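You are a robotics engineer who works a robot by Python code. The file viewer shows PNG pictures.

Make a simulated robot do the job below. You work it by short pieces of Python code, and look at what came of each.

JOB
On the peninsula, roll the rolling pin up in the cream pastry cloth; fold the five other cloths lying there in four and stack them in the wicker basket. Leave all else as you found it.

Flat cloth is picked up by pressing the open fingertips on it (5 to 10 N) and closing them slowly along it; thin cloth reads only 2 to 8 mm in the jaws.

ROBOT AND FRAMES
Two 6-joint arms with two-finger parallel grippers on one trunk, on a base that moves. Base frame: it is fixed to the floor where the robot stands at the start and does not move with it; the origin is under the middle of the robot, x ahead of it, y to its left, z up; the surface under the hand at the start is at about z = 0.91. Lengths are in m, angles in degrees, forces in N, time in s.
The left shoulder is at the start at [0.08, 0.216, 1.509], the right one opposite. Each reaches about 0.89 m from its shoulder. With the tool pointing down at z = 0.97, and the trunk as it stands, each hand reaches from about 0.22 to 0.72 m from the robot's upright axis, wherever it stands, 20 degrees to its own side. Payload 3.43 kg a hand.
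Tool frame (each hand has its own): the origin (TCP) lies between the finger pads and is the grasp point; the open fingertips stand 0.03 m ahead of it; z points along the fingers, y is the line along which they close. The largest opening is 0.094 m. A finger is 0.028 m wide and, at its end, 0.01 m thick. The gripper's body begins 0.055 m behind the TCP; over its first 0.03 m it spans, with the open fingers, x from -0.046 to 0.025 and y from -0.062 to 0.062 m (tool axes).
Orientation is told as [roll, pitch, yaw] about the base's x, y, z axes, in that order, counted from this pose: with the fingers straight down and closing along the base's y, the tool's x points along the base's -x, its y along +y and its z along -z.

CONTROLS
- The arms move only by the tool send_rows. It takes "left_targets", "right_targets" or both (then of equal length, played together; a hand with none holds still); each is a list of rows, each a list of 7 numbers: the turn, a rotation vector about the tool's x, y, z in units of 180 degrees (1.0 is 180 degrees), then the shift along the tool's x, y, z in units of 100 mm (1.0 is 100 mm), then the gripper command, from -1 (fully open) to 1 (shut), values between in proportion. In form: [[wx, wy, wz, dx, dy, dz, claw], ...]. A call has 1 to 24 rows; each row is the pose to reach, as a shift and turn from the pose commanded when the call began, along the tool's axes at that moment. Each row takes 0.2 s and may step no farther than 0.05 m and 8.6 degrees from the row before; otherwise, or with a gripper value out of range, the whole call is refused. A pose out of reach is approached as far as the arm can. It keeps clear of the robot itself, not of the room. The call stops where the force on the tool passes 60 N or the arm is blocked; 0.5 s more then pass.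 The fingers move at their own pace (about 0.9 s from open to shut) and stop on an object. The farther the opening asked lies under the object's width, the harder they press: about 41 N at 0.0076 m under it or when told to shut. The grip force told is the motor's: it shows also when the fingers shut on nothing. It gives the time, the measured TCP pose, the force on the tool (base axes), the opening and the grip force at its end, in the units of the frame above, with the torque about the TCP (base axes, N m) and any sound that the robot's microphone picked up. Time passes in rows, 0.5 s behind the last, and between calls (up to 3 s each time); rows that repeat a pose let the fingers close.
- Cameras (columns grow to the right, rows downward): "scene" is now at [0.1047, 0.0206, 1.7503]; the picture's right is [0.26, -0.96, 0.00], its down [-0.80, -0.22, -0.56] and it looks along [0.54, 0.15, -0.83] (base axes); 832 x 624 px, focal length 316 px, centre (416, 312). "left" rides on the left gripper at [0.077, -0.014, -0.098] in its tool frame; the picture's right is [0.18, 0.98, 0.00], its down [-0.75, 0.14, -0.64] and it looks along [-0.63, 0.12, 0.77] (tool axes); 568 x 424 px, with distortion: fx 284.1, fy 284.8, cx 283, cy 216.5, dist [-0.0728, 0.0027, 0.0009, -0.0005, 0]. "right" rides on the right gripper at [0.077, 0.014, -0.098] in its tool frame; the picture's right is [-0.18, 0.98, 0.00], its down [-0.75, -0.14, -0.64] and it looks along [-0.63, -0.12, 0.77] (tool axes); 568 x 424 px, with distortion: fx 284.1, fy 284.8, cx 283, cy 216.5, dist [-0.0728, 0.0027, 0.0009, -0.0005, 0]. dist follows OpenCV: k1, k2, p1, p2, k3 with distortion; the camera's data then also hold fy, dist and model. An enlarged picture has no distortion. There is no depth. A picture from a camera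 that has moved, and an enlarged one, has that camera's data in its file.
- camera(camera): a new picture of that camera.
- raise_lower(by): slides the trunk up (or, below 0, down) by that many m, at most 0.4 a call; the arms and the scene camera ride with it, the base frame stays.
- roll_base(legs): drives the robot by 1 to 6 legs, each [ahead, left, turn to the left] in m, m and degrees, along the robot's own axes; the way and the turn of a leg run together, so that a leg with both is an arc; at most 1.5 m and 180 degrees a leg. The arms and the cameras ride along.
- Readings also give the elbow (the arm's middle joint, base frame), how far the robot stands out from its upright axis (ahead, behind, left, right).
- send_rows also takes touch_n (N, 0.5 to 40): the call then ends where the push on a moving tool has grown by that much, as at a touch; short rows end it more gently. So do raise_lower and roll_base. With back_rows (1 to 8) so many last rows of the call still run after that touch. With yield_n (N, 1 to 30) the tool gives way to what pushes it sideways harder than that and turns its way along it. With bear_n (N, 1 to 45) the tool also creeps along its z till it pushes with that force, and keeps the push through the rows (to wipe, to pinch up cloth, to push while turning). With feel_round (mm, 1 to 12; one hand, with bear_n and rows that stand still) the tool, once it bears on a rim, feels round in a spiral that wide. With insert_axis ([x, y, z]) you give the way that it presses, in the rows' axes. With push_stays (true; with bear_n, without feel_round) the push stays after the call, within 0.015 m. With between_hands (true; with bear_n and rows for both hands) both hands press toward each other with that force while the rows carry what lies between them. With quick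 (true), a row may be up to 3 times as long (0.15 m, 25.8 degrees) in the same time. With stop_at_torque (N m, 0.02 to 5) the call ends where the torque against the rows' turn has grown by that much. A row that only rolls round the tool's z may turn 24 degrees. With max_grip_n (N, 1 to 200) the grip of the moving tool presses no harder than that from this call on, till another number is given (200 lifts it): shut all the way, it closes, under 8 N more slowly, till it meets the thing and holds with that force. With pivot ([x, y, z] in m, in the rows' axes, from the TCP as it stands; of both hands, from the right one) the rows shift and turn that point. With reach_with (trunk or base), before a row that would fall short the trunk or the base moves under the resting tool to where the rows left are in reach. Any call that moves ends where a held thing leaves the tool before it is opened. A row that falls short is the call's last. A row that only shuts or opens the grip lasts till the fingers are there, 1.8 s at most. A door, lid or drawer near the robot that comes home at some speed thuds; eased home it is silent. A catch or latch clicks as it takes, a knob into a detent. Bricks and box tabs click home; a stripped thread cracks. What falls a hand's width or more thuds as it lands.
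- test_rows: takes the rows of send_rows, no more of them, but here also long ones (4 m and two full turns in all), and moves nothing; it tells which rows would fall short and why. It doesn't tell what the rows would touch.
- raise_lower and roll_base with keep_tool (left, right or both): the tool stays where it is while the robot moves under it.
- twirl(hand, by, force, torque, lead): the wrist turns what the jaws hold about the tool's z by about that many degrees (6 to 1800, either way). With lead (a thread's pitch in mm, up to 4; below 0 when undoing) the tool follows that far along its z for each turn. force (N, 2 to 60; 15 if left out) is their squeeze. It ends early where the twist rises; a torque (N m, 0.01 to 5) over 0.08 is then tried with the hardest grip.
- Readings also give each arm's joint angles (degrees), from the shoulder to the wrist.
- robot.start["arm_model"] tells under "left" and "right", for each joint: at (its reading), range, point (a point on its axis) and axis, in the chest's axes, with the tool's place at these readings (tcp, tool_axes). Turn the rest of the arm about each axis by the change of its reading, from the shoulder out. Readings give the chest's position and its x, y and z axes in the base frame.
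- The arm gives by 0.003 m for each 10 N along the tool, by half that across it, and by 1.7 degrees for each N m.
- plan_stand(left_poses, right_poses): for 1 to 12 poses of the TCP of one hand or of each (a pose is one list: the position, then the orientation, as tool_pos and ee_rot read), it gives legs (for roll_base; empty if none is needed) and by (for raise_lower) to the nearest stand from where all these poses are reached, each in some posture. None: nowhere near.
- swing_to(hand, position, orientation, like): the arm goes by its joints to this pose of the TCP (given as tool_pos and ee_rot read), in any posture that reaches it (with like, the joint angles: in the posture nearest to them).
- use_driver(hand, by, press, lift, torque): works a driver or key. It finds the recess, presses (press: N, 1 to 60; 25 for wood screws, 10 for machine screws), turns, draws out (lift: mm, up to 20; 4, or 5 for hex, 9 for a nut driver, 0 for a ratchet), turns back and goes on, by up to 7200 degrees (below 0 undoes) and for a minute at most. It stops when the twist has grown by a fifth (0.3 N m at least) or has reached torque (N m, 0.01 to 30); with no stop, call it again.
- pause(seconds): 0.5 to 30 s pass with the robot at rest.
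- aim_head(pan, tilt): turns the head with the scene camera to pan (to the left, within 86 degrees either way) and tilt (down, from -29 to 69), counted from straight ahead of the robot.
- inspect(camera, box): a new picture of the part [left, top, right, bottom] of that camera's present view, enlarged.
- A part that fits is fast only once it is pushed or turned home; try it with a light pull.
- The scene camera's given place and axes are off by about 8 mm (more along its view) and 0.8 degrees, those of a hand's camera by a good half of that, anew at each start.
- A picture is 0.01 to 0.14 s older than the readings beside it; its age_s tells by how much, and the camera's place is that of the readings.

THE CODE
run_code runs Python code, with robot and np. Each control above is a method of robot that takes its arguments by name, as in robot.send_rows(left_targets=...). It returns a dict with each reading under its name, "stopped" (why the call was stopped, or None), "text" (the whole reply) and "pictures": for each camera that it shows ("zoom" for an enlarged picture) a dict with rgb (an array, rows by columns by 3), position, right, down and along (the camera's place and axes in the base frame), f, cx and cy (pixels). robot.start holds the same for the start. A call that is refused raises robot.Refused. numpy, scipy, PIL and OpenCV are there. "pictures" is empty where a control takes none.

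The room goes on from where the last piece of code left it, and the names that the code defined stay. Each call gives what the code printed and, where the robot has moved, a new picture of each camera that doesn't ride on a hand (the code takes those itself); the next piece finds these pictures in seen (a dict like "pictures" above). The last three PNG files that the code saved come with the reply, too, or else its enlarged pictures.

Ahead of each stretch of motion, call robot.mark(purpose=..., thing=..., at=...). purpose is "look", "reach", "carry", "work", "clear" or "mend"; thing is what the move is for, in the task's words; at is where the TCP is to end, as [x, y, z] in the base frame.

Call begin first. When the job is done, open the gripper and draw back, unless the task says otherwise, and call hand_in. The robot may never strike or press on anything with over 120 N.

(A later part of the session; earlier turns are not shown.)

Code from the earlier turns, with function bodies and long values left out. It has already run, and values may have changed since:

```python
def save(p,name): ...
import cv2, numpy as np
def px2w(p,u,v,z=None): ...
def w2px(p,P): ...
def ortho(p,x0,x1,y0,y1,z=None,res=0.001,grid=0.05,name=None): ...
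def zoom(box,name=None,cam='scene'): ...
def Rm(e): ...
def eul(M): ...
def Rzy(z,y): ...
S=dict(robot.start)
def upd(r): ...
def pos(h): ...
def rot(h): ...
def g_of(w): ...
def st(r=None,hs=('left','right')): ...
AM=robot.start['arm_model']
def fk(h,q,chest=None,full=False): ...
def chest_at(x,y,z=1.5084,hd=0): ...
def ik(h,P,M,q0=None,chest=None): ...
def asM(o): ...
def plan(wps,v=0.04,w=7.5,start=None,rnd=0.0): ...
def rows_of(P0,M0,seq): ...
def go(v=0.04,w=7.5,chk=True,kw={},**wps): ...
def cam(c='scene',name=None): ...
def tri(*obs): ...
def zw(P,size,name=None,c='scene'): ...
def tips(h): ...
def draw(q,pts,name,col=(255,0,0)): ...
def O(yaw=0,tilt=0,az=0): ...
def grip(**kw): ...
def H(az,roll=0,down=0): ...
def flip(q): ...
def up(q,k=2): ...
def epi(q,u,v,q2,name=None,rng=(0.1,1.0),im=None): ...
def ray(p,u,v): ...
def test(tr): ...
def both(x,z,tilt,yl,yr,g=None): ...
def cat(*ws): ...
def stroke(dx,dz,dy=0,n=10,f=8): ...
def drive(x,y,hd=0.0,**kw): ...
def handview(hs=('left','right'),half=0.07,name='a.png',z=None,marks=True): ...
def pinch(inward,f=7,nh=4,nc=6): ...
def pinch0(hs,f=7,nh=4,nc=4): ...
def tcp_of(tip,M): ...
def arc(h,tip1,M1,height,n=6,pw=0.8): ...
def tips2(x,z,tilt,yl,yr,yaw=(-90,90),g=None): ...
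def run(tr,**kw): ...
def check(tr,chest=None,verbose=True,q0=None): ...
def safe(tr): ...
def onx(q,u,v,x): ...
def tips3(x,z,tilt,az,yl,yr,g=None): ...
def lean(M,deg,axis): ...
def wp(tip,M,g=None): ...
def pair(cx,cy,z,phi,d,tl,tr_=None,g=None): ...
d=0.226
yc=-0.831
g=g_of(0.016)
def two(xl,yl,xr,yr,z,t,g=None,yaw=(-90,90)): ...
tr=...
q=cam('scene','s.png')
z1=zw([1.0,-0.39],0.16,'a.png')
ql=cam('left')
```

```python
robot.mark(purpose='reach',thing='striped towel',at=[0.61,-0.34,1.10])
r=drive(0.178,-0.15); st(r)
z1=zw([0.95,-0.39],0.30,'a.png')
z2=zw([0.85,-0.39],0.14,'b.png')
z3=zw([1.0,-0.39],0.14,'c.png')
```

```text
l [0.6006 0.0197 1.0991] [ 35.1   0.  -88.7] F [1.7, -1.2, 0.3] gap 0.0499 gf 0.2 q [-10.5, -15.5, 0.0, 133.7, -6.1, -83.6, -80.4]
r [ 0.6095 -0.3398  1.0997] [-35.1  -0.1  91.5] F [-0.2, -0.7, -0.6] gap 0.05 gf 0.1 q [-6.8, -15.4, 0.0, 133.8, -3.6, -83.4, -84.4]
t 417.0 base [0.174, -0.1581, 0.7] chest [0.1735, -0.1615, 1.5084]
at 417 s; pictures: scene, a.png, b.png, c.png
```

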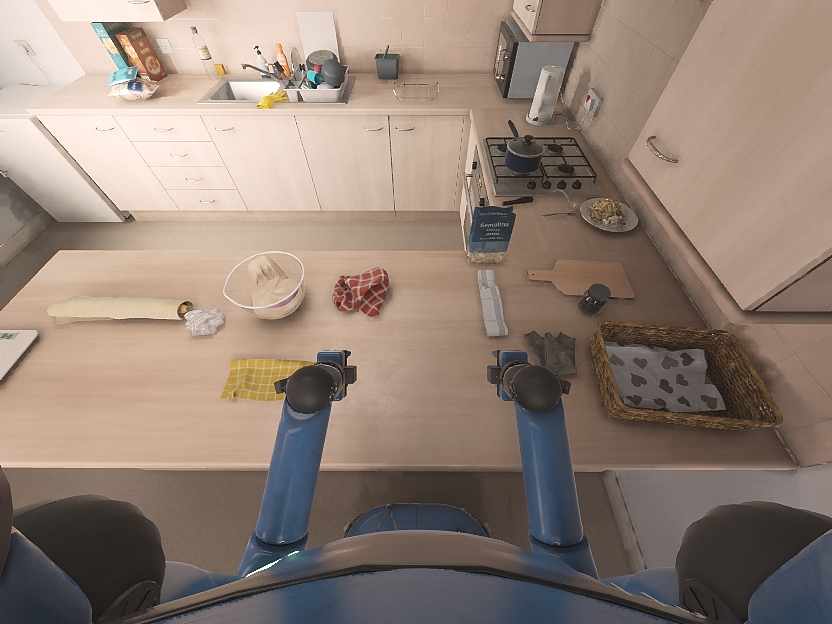

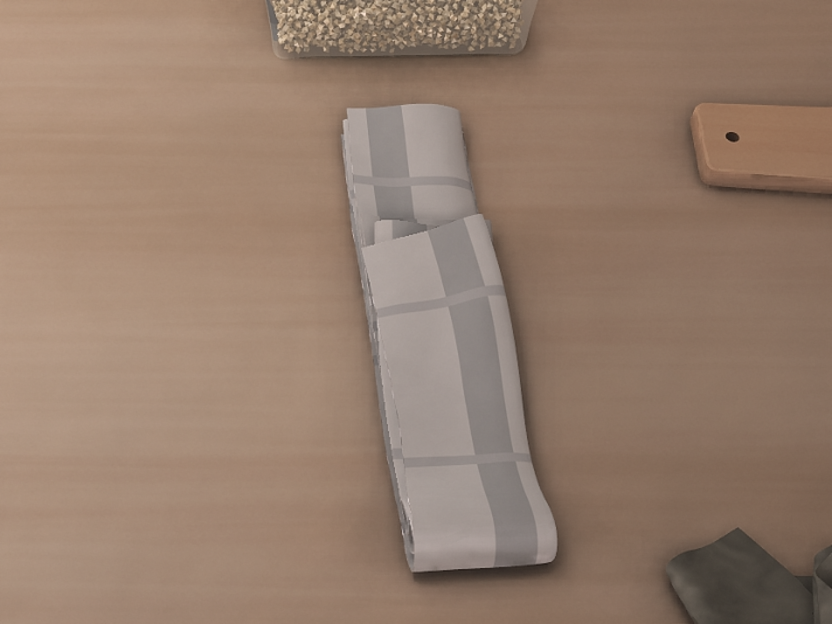

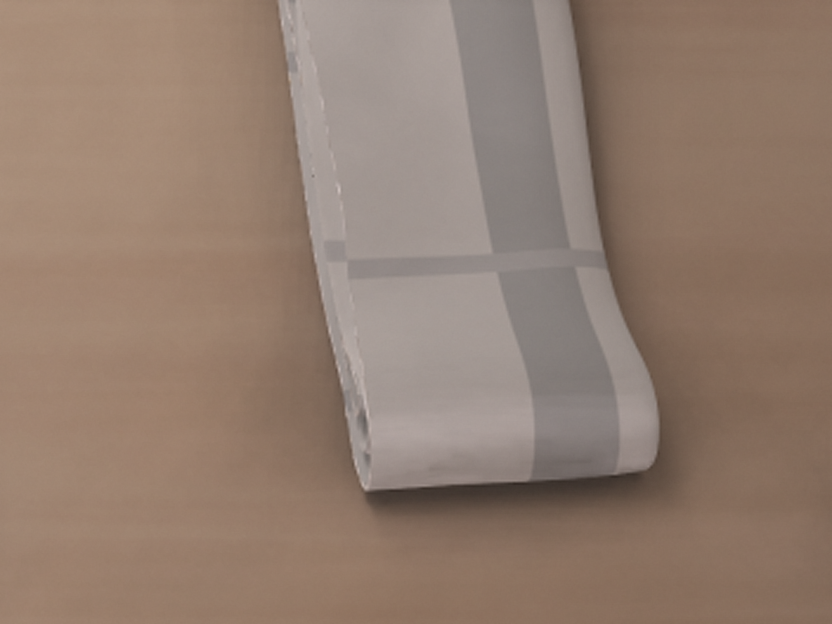

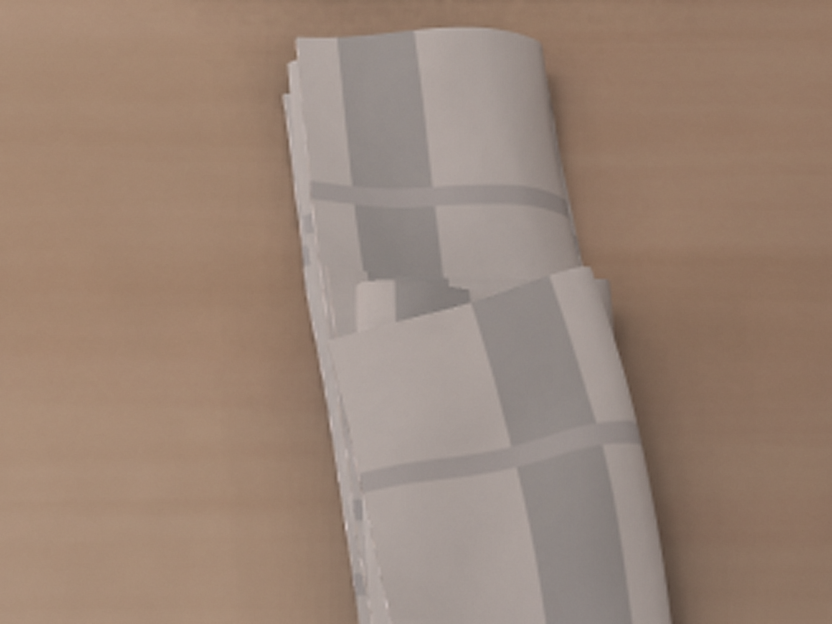

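```python
q0=q  # earlier scene picture (old stand)
def tri_old(Pz,obs):
    uv=w2px(q0,np.r_[Pz,0.91]); return tri((q0,*uv),obs)
print('corner',tri_old([0.998,-0.3597],(z3,330,340)))
print('flap right end',tri_old([1.0215,-0.411],(z3,584,266)))
print('far corner',tri_old([1.092,-0.3625],(z3,297,38)))
print('inner fold',tri_old([1.016,-0.368],(z3,359,283)))
print('stripe left',tri_old([0.9575,-0.3625],(z3,363,482)))
print('stripe2 left',tri_old([0.87,-0.366],(z2,350,268)))
print('loop left',tri_old([0.81,-0.366],(z2,368,490)))
qr=cam('right'); ql=cam('left'); save(up(qr),'a.png'); save(up(ql),'b.png')
```

```text
corner (array([ 0.9851, -0.3652,  0.9218]), [0.0015, 0.0015])
flap right end (array([ 0.996 , -0.4208,  0.9352]), [0.0012, 0.0012])
far corner (array([ 1.0797, -0.3671,  0.9199]), [0.0015, 0.0015])
inner fold (array([ 1.0023, -0.3735,  0.9219]), [0.0018, 0.0018])
stripe left (array([ 0.9443, -0.3683,  0.9224]), [0.0018, 0.0018])
stripe2 left (array([ 0.8584, -0.3715,  0.9222]), [0.0017, 0.0017])
loop left (array([ 0.8022, -0.3699,  0.9184]), [0.0016, 0.0016])
at 417 s; pictures: a.png, b.png
```

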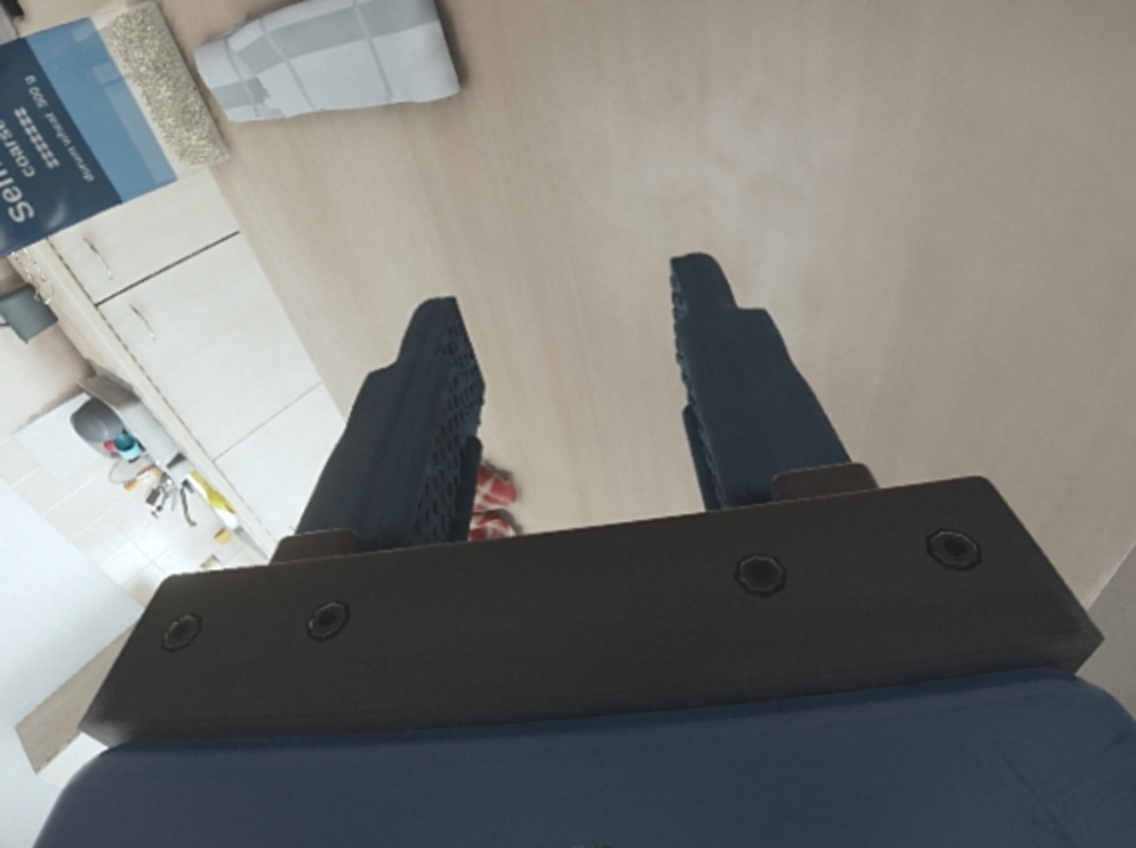

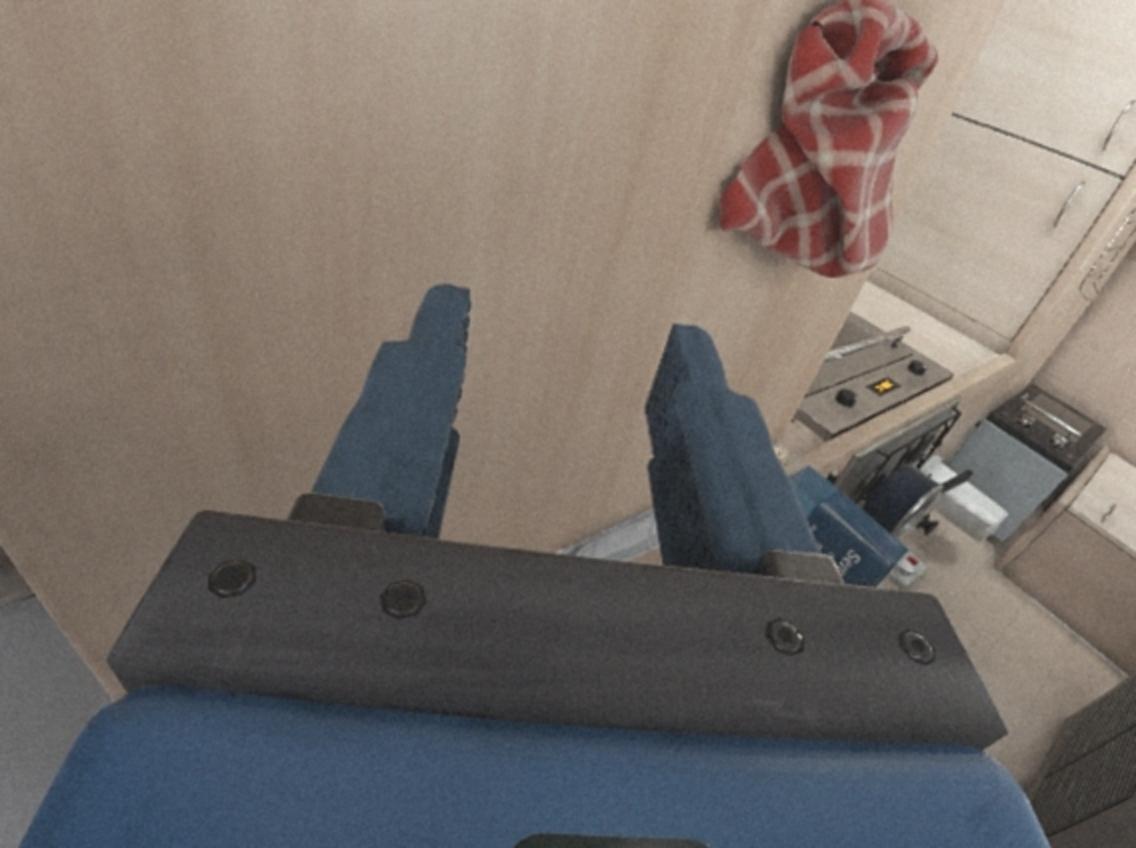

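```python
robot.mark(purpose='reach',thing='striped towel',at=[0.812,-0.408,0.943])
M=O(90,12)
tr=plan(dict(right=[wp([0.78,-0.395,1.02],O(90,20),g_of(0.066)),wp([0.815,-0.408,0.965],M,g_of(0.066))]))
print(safe(tr))
r=run(tr); st(r,['right'])
handview(['right'],0.08,'a.png',z=0.92)
save(up(cam('right')),'b.png')
```

```text
True
r [ 0.8097 -0.4065  0.9943] [-11.8   0.   90.1] F [0.8, -1.2, -1.1] gap 0.0661 gf 0.1 q [4.7, 25.8, 0.0, 70.4, 0.7, -84.4, -93.8]
t 418.9 base [0.1741, -0.1579, 0.7] chest [0.1746, -0.1595, 1.5084]
  > right joints allow a turn about the tool's z of: [260.0, -70.0]
at 419 s; pictures: scene, a.png, b.png
```

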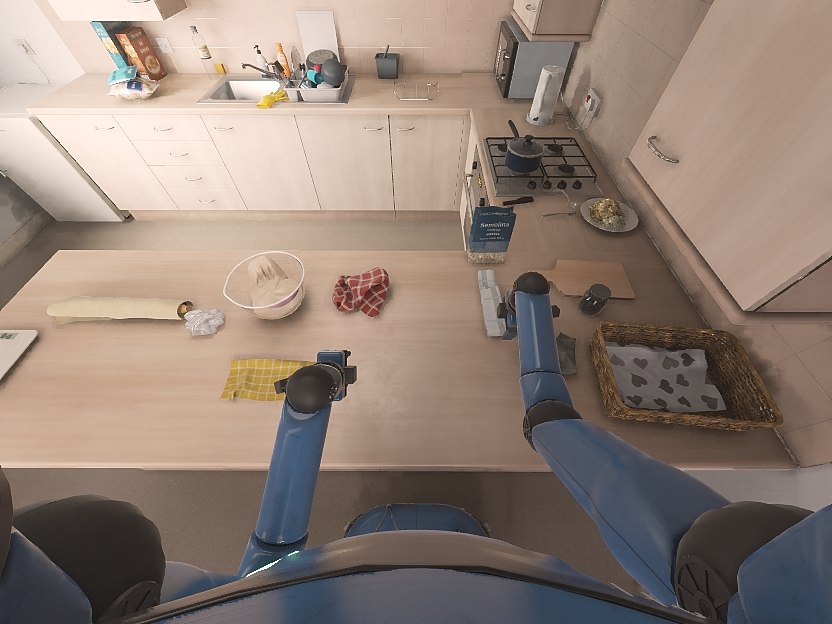

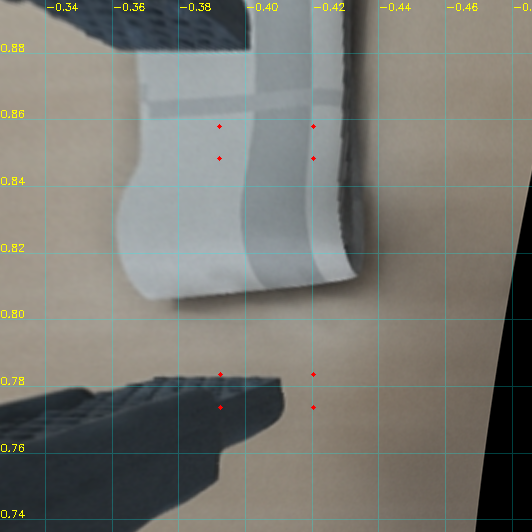

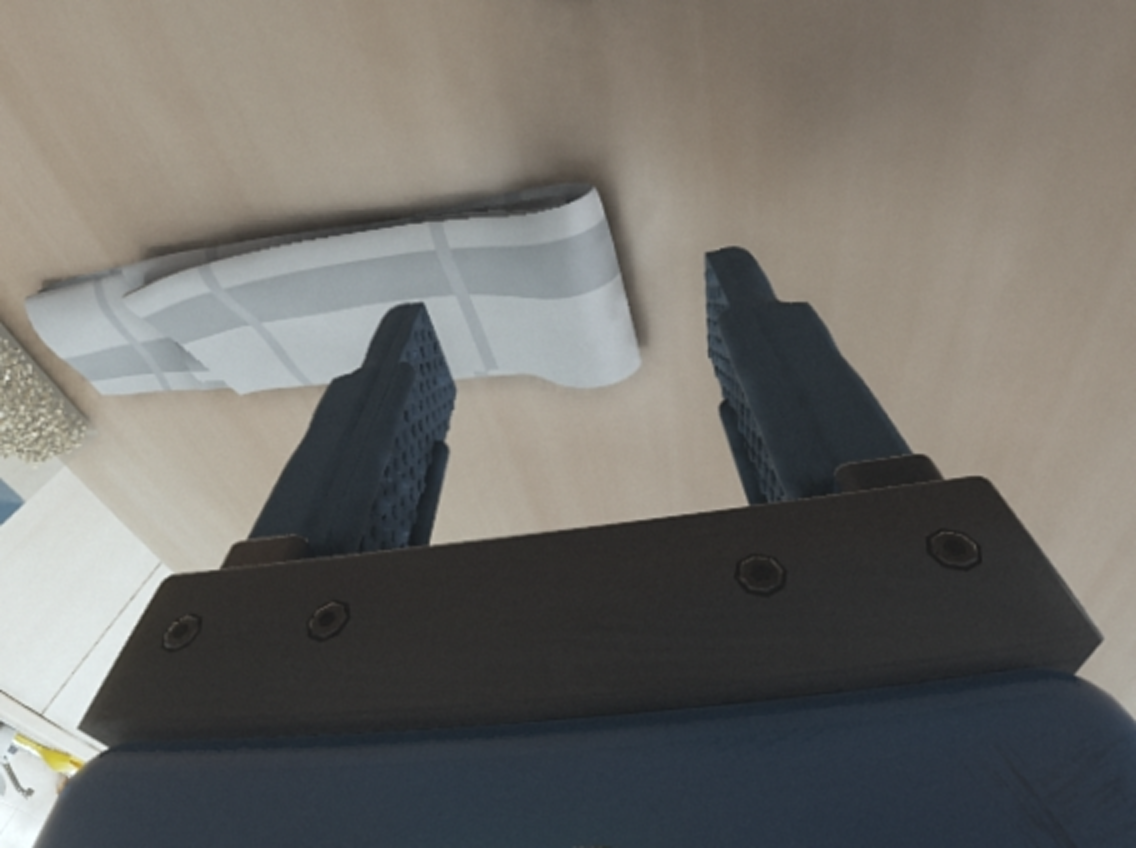

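```python
M=O(90,12)
r=go(right=[wp([0.824,-0.411,0.935],M,g_of(0.06)),wp([0.824,-0.411,0.921],M,g_of(0.06))],v=0.025); st(r,['right'])
tr={'right':[wp([0.824,-0.411,zz],M,g_of(w)) for zz,w in [(0.920,0.045),(0.919,0.03),(0.918,0.015),(0.9175,0.0)]]}
tr['right'].append(wp([0.824,-0.411,0.9175],M,1.0))
r=run(tr); st(r,['right'])
save(up(cam('right')),'a.png')
```

```text
r [ 0.8164 -0.4111  0.9505] [-12.3   0.   90.1] F [1.4, -0.4, -0.8] gap 0.0601 gf 0.0 q [5.2, 27.8, 0.0, 59.0, 0.9, -74.6, -94.4]
t 420.0 base [0.174, -0.1579, 0.7] chest [0.1733, -0.1593, 1.5084]
  > right joints allow a turn about the tool's z of: [260.0, -70.0]
r [ 0.8192 -0.4111  0.9492] [-12.3   0.   89.6] F [1.4, 0.4, 4.0] gap 0.007 gf 37.3 q [5.1, 28.6, 0.0, 57.5, 0.8, -73.9, -93.8]
t 421.6 base [0.174, -0.158, 0.7] chest [0.1729, -0.1592, 1.5084]
  > right joints allow a turn about the tool's z of: [260.0, -70.0]
at 422 s; pictures: scene, a.png
```

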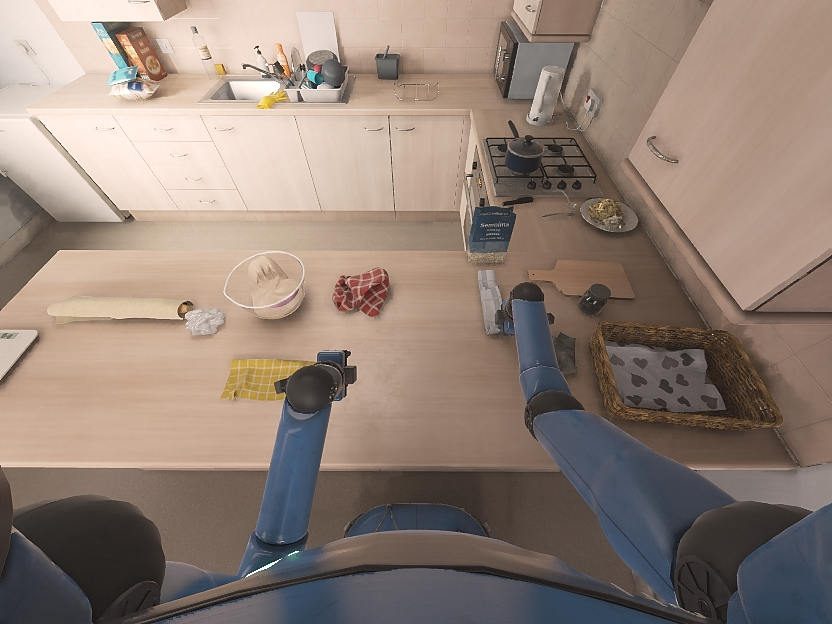

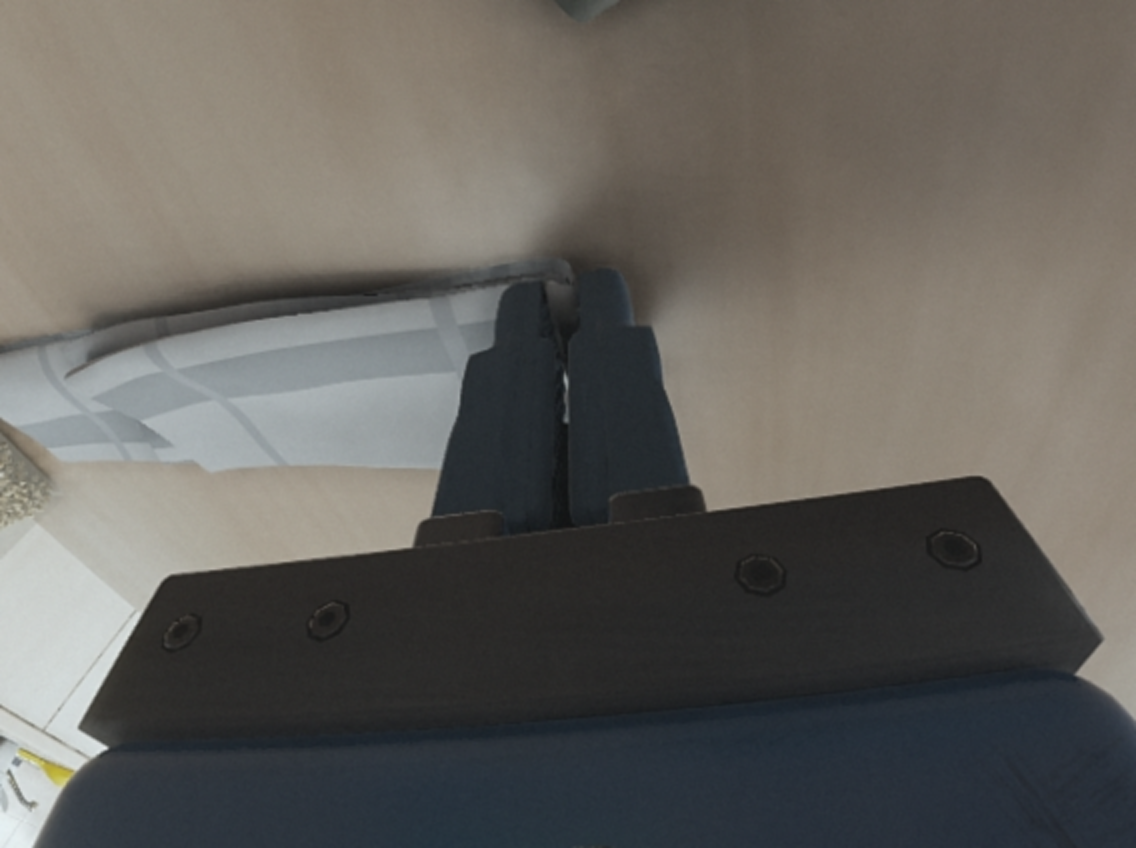

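```python
robot.mark(purpose='carry',thing='striped towel',at=[0.68,-0.17,1.44])
W=dict(right=[([0.80,-0.39,1.03],O(90,22),None),([0.76,-0.31,1.22],H(15,90,42),None),([0.70,-0.22,1.37],H(42,90,22),None),([0.68,-0.17,1.44],H(55,90,0),None)],
       left=[([0.595,0.03,1.105],H(-10,-75,52),None),([0.585,0.04,1.115],H(-35,-40,38),None),([0.57,0.045,1.125],H(-55,-12,22),None),([0.563,0.05,1.13],H(-62,0,10),None)])
tr=plan(W,v=0.045,w=8); check(tr)
if safe(tr):
    r=run(tr); st(r)
    z1=zw([0.69,-0.15,1.27],0.42,'a.png'); ql=flip(up(cam('left'))); save(ql,'b.png')
```

```text
check right 16 rows err 0.0000 jump 16 elbow z 1.16 end q [  -6.   16.    0.  138.   51.  -73. -110.] 
check left 16 rows err 0.0000 jump 7 elbow z 1.15 end q [  37.  -12.    0.  112.   82. -101.  -82.] 
l [0.5629 0.0502 1.1304] [  1.1 -80.  -63.1] F [4.7, -0.9, 0.6] gap 0.0499 gf 0.0 q [37.0, -12.4, 0.0, 112.6, 81.7, -101.4, -81.8]
r [ 0.6811 -0.17    1.4387] [-89.7  -0.3 145.2] F [-1.2, -4.2, -2.4] gap 0.0034 gf 41.5 q [-5.5, 16.2, 0.0, 137.9, 51.5, -73.4, -109.7]
t 425.4 base [0.174, -0.1579, 0.7] chest [0.1734, -0.1595, 1.5084]
  > left joints allow a turn about the tool's z of: [90.0, -250.0]
  > right joints allow a turn about the tool's z of: [280.0, -60.0]
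at 428 s; pictures: scene, a.png, b.png
```

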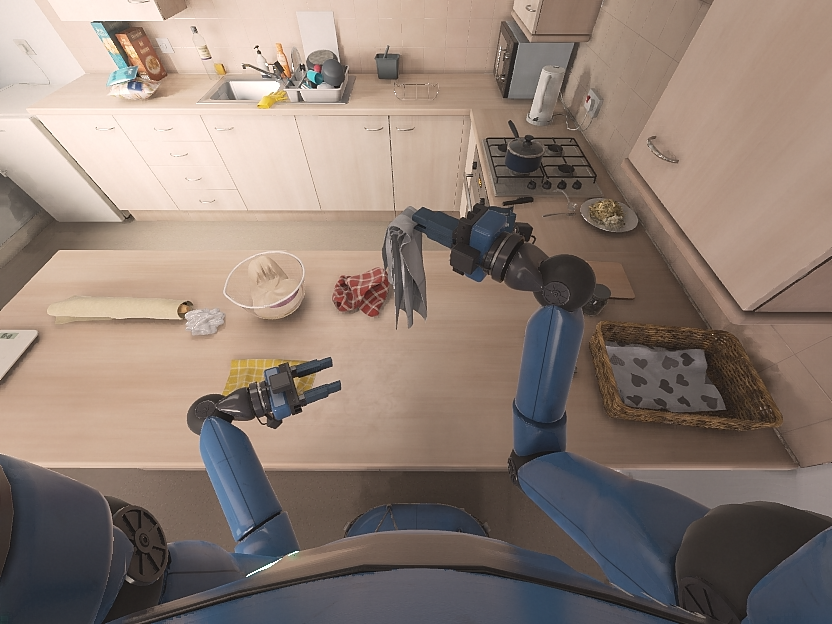

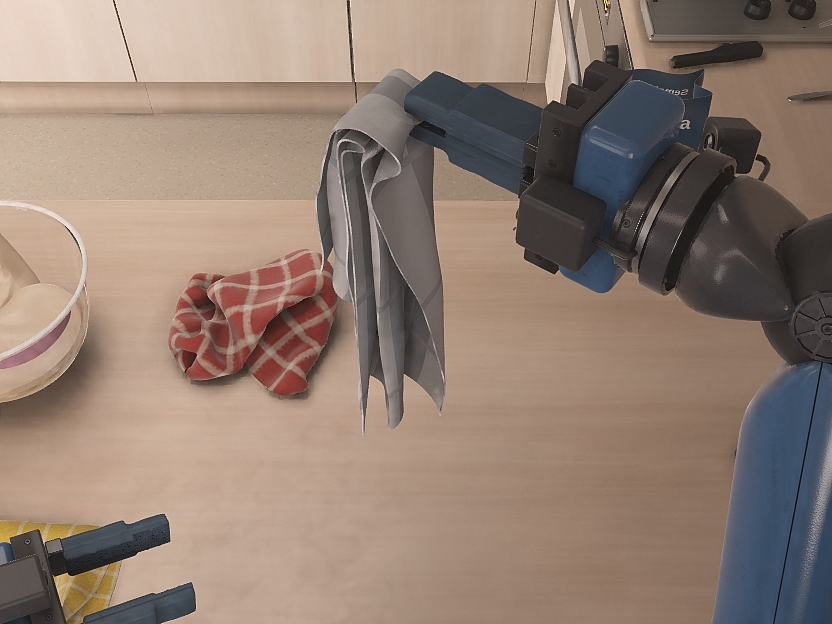

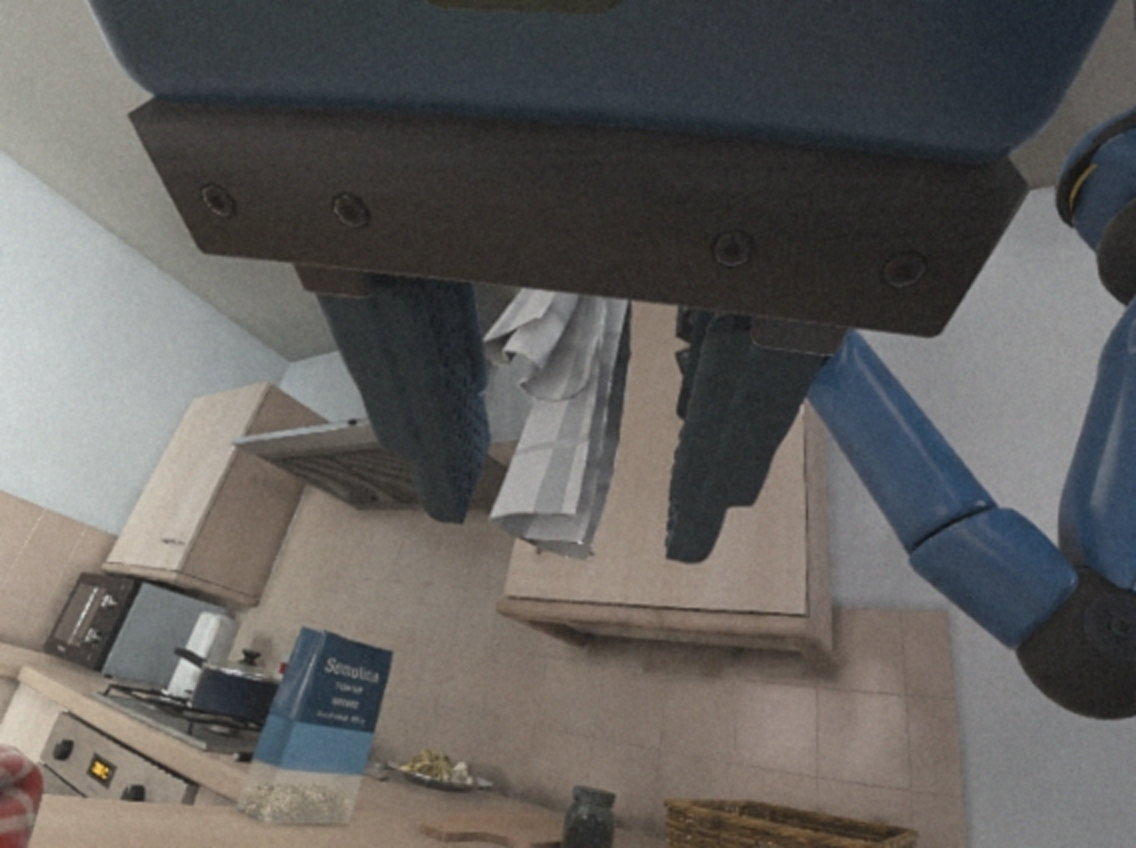

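```python
z1=zoom([370,280,450,340],'a.png')
# left cam zoom (unflipped px): flipped/upsampled (540,500) -> raw
u,v=567-545/2,423-480/2
z2=flip(zoom([u-70,v-52,u+70,v+53],None,'left')); save(z2,'b.png')
z3=zoom([345,195,475,292],'c.png')
```

```text
at 429 s; pictures: a.png, b.png, c.png
```

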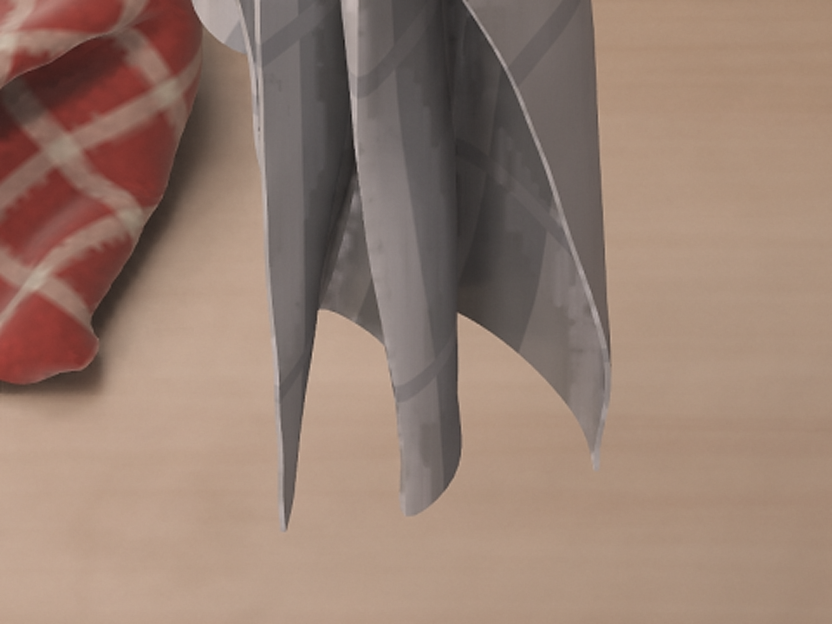

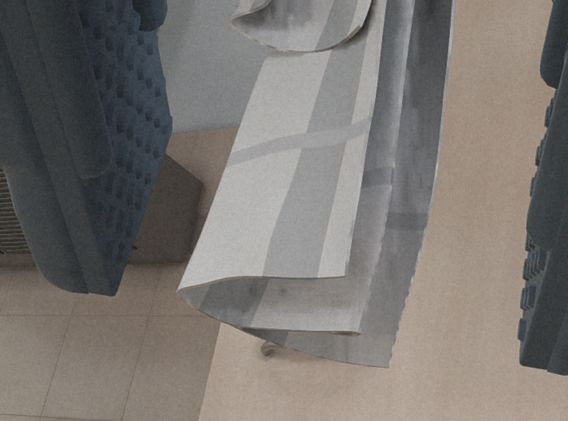

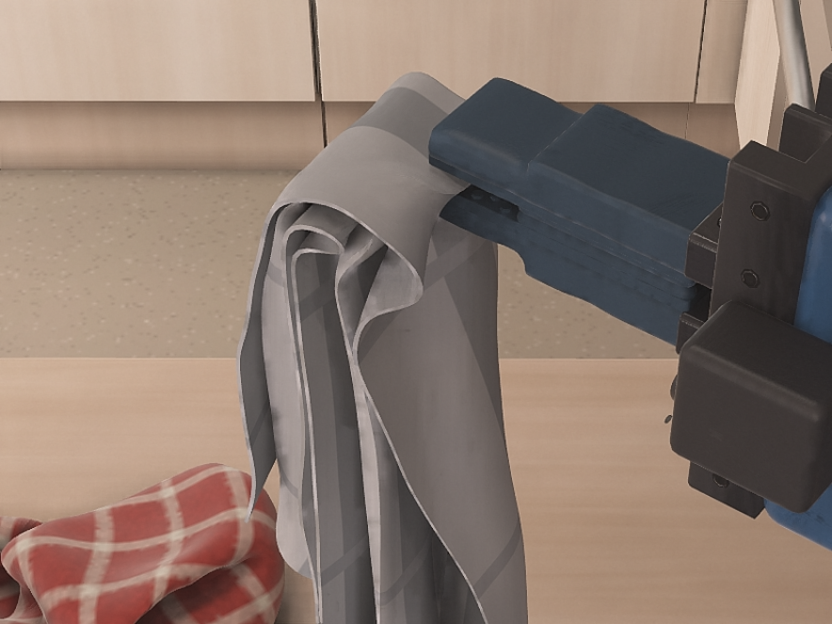

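```python
print(z2['rgb'].shape)
A1,e=tri((z1,285,531),(z2,345,276)); print('corner1',A1,e)
Fm,e=tri((z1,405,514),(z2,359,333)); print('mid fold',Fm,e)
A4,e=tri((z1,596,470),(z2,389,367)); print('corner4',A4,e)
print('fold12',tri((z1,320,310),(z2,178,290)))
print('stripe1',tri((z1,278,397),(z2,368,122)))
print('stripe on mid',tri((z1,398,400),(z2,391,175)))
print('stripe on 4',tri((z1,606,335),(z2,427,220)))
```

```text
(421, 568, 3)
corner1 [ 0.6548 -0.1078  1.1741] [0.0029, 0.0029]
mid fold [ 0.6633 -0.1329  1.1675] [0.0023, 0.0023]
corner4 [ 0.674  -0.1731  1.1703] [0.0029, 0.0029]
fold12 (array([ 0.7142, -0.1115,  1.1721]), [0.0036, 0.0036])
stripe1 (array([ 0.6561, -0.108 ,  1.2218]), [0.0035, 0.0035])
stripe on mid (array([ 0.6596, -0.1317,  1.2165]), [0.0035, 0.0035])
stripe on 4 (array([ 0.6701, -0.1742,  1.2228]), [0.0016, 0.0016])
at 429 s; pictures: none, as the robot has not moved
```

```python
print(AM['left']['range'])
def iks(h,P,M,chest=None):
    out=[]
    for j5 in (-150,-70,0,70,150):
        for j6 in (-70,70):
            for j7 in (-120,0,120):
                q0=np.array(S[h+'_joint angles'],float); q0[4]=j5; q0[5]=j6; q0[6]=j7
                q,e=ik(h,P,M,q0,chest)
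                if e<5e-4 and not any(np.abs(q-o).max()<3 for o in out): out.append(q)
    return out
for az,upd_,z in [(0,50,1.19),(0,60,1.25),(-30,55,1.25),(-30,65,1.28),(-45,60,1.28)]:
    P=np.array([0.665,-0.107,z]); M=H(az,180,-upd_)
    for q_ in iks('left',P,M):
        pts=fk('left',q_,None,True)[2]
        print(az,upd_,z,q_.round(),'elbow',pts[3].round(2),'wrist',pts[5].round(2))
```

```text
[[-107.0, 107.0], [-66.0, 124.0], [0.0, 0.0], [2.0, 147.0], [-164.0, 164.0], [-115.0, 115.0], [-172.0, 172.0]]
0 50 1.19 [ -31.   -1.    0.   77. -160.  -69.  -31.] elbow [0.27 0.04 1.15] wrist [ 0.53 -0.11  1.03]
0 50 1.19 [-31.  -1.   0.  77.  20.  69. 149.] elbow [0.27 0.04 1.15] wrist [ 0.53 -0.11  1.03]
0 60 1.25 [-29.   1.   0.  82.  14.  70. 151.] elbow [0.29 0.04 1.15] wrist [ 0.56 -0.11  1.07]
-30 55 1.25 [ -20.   -3.    0.   88.   -7.   60. -167.] elbow [0.27 0.05 1.14] wrist [ 0.56 -0.05  1.08]
-30 65 1.28 [ -21.    2.    0.   86.   -5.   68. -169.] elbow [0.29 0.04 1.15] wrist [ 0.59 -0.06  1.09]
-45 60 1.28 [ -16.    0.    0.   88.  -16.   66. -147.] elbow [0.29 0.05 1.15] wrist [ 0.59 -0.03  1.1 ]
-45 60 1.28 [-16.   0.   0.  88. 164. -66.  33.] elbow [0.29 0.05 1.15] wrist [ 0.59 -0.03  1.1 ]
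at 429 s; pictures: none, as the robot has not moved
```

```python
robot.mark(purpose='reach',thing='striped towel corner',at=[0.70,-0.096,1.235])
Ml=H(-46,0,-45); C=np.array([0.70,-0.096,1.235])
W=dict(right=[([0.68,-0.165,1.475],H(33,90,0),None),([0.68,-0.16,1.50],H(15,90,0),None),([0.68,-0.16,1.50],H(15,90,0),None)],
       left=[([0.60,0.01,1.14],H(-57,0,-12),g_of(0.04)),([0.635,-0.03,1.16],H(-50,0,-33),g_of(0.03)),(C-Ml[:,2]*0.085,Ml,g_of(0.026))])
tr=plan(W,v=0.03,w=6); check(tr)
if safe(tr):
    r=run(tr); st(r)
    z1=zw(C+[0,0,0.02],0.16,'a.png'); ql=flip(up(cam('left'))); save(ql,'b.png')
```

```text
check right 11 rows err 0.0000 jump 10 elbow z 1.17 end q [-35.  24.   0. 145. -21. -80. -86.] 
check left 11 rows err 0.0000 jump 8 elbow z 1.14 end q [  -2.   -4.    0.   80.  148.  -72. -134.] 
l [ 0.6583 -0.0529  1.1746] [-179.5  -45.1  134. ] F [4.0, -4.1, 2.5] gap 0.0257 gf 0.1 q [-2.4, -4.5, 0.0, 80.2, 148.7, -71.3, -134.3]
r [ 0.6796 -0.1603  1.4999] [-90.    0.  105.1] F [-2.0, -2.7, -1.8] gap 0.0034 gf 41.2 q [-34.4, 24.4, 0.0, 145.5, -20.6, -80.6, -86.4]
t 431.4 base [0.174, -0.1579, 0.7] chest [0.173, -0.1592, 1.5084]
  > left joints allow a turn about the tool's z of: [30.0, -300.0]
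  > right joints allow a turn about the tool's z of: [250.0, -80.0]
at 433 s; pictures: scene, a.png, b.png
```

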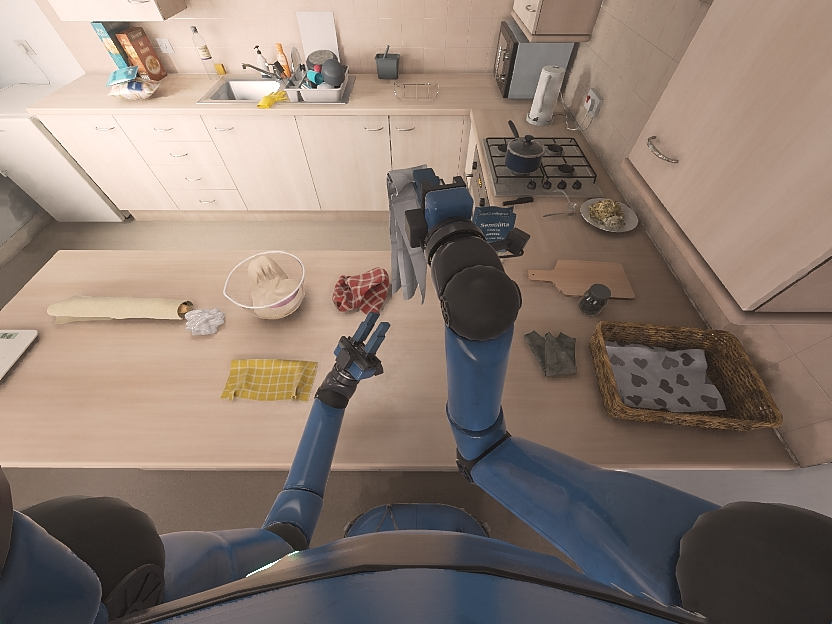

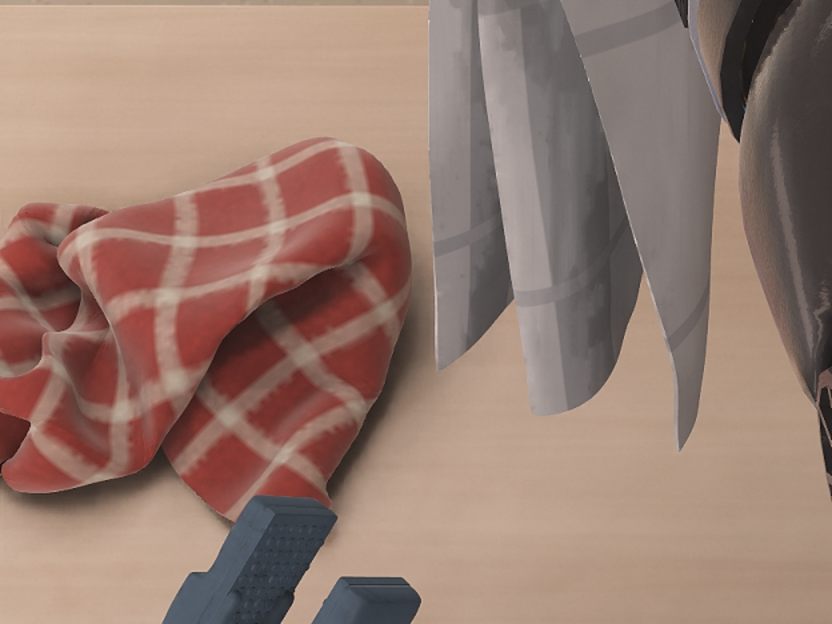

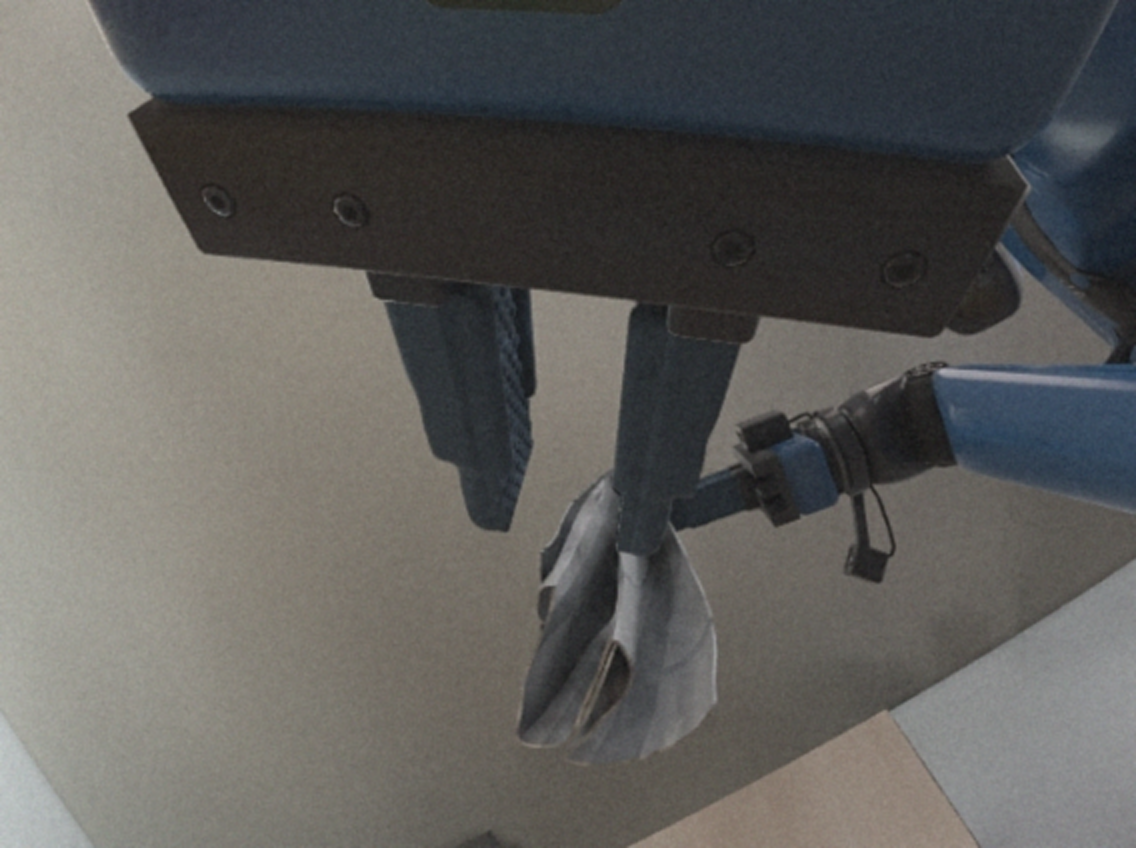

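```python
u,v=567-615/2,423-630/2
z2=flip(zoom([u-100,v-75,u+100,v+75],None,'left')); z2=up(z2,2); 
im=epi(z1,440,372,z2,None,(0.6,0.75)); im=epi(z1,535,414,z2,None,(0.6,0.75),im); im=epi(z1,681,451,z2,'a.png',(0.6,0.75),im)
save(z2,'b.png')
```

```text
at 433 s; pictures: a.png, b.png
```

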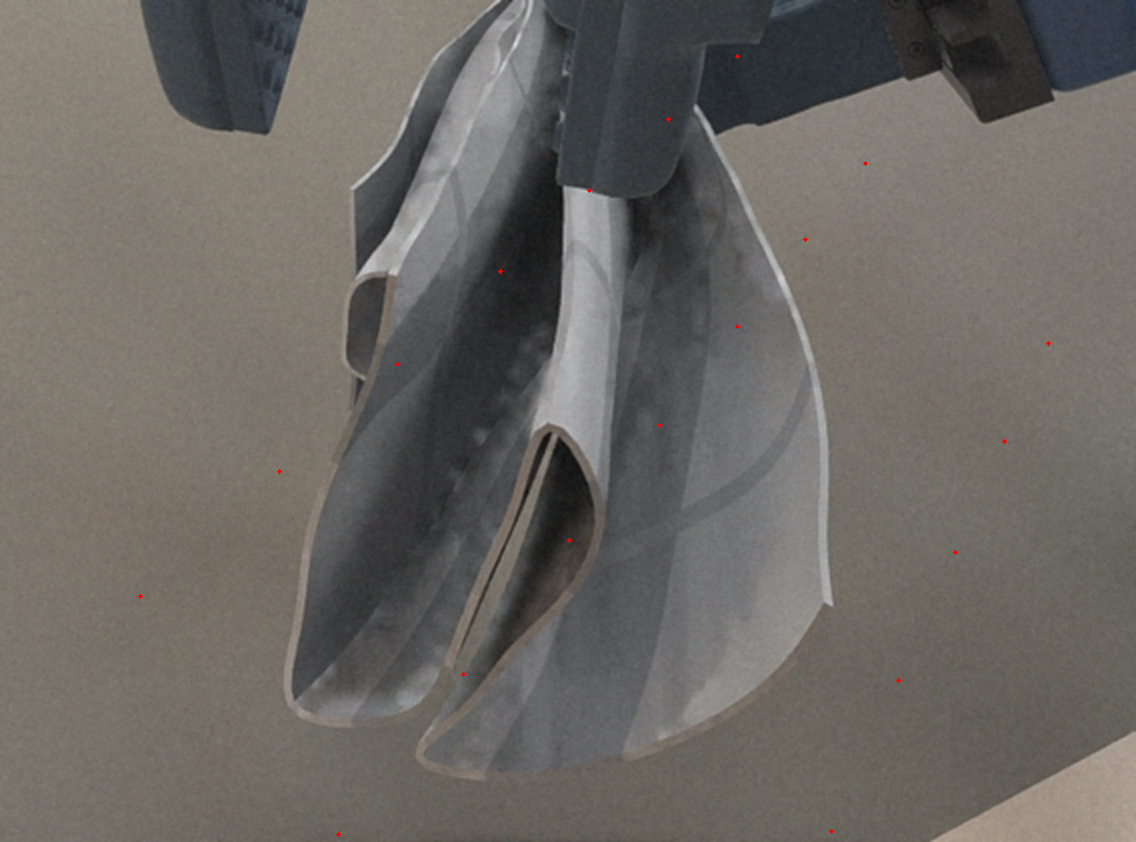

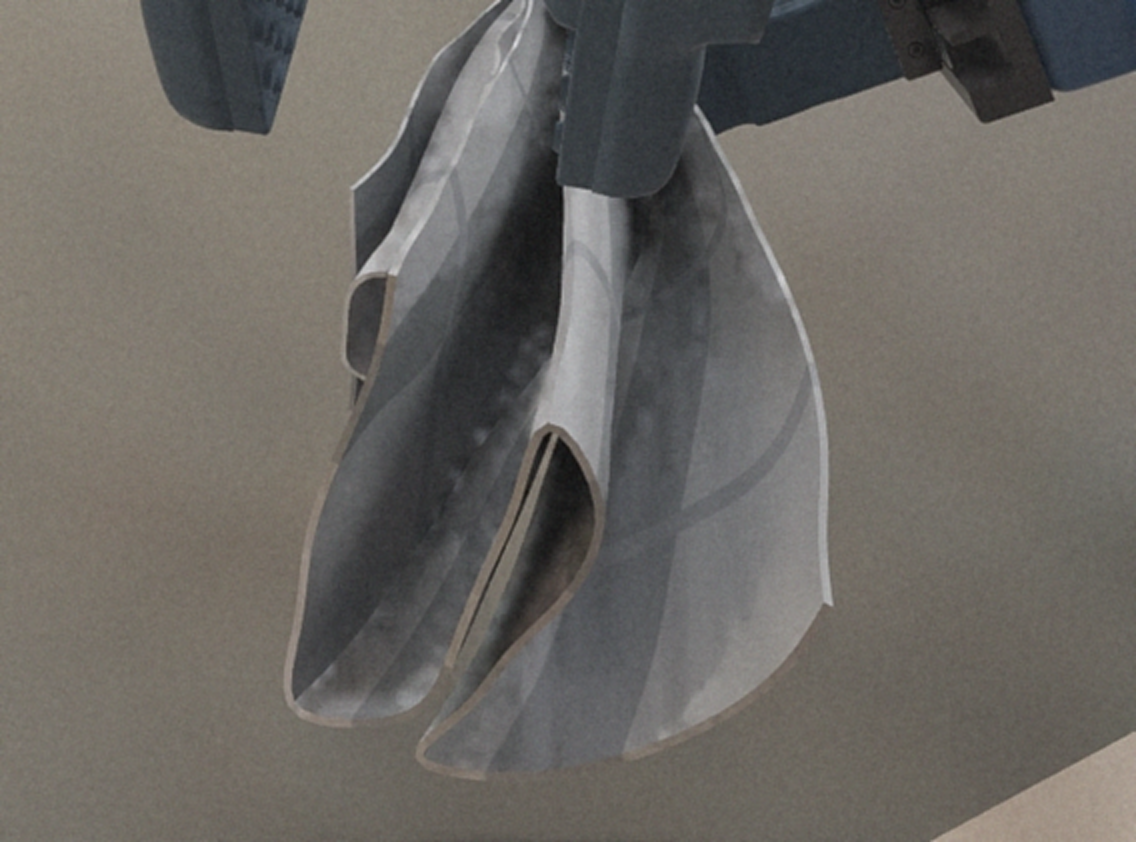

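```python
A1,e=tri((z1,440,372),(z2,393,276)); print(A1,e)
Fm,e=tri((z1,535,414),(z2,548,427)); print(Fm,e)
A4,e=tri((z1,681,451),(z2,830,604)); print(A4,e)
zz=A1[2]
P=[px2w(z2,u,v,zz) for u,v in [(393,276),(375,360),(335,465),(305,570),(292,708),(548,427),(500,560)]]
for p_ in P: print(p_.round(4), (rot('left').T@(p_-pos('left'))).round(4))
d_=P[2]-P[0]; print(np.degrees(np.arctan2(d_[1],d_[0])))
```

```text
[ 0.7032 -0.0961  1.2309] [0.0042, 0.0042]
[ 0.6957 -0.1209  1.2248] [0.0049, 0.0049]
[ 0.6811 -0.1601  1.2309] [0.0051, 0.0051]
[ 0.7033 -0.0919  1.2309] [0.002  0.0046 0.0818]
[ 0.7118 -0.0993  1.2309] [0.0099 0.0055 0.0898]
[ 0.7244 -0.1075  1.2309] [0.0202 0.0087 0.1002]
[ 0.7361 -0.1165  1.2309] [0.0306 0.0108 0.1106]
[ 0.7489 -0.1305  1.2309] [0.0439 0.0102 0.124 ]
[ 0.6987 -0.1181  1.2309] [ 0.013  -0.0171  0.0927]
[ 0.714  -0.1288  1.2309] [ 0.026  -0.0136  0.1058]
-36.57718101078493
at 433 s; pictures: none, as the robot has not moved
```

```python
M0=rot('left'); Cn=P[0]+M0[:,1]*0.0025
Ml=H(-46,0,-55)
T=Cn+Ml[:,0]*0.004-Ml[:,2]*0.001
tr=plan(dict(left=[(T-Ml[:,2]*0.042,H(-46,0,-52),None),(T,Ml,None)]),v=0.022); check(tr)
r=run(tr); 
ql=flip(up(cam('left'))); save(ql,'a.png'); z1=zw(T+[0,0,0.01],0.14,'b.png'); st(r,['left'])
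```

```text
check left 4 rows err 0.0000 jump 4 elbow z 1.15 end q [ -11.    6.    0.   74.  159.  -72. -142.] 
l [ 0.7068 -0.0925  1.2275] [179.8 -35.  133.9] F [4.4, -5.0, 3.5] gap 0.0257 gf 0.1 q [-10.8, 6.1, 0.0, 73.7, 158.9, -72.0, -142.1]
t 434.0 base [0.174, -0.158, 0.7] chest [0.1735, -0.1595, 1.5084]
  > left joints allow a turn about the tool's z of: [30.0, -310.0]
at 436 s; pictures: scene, a.png, b.png
```

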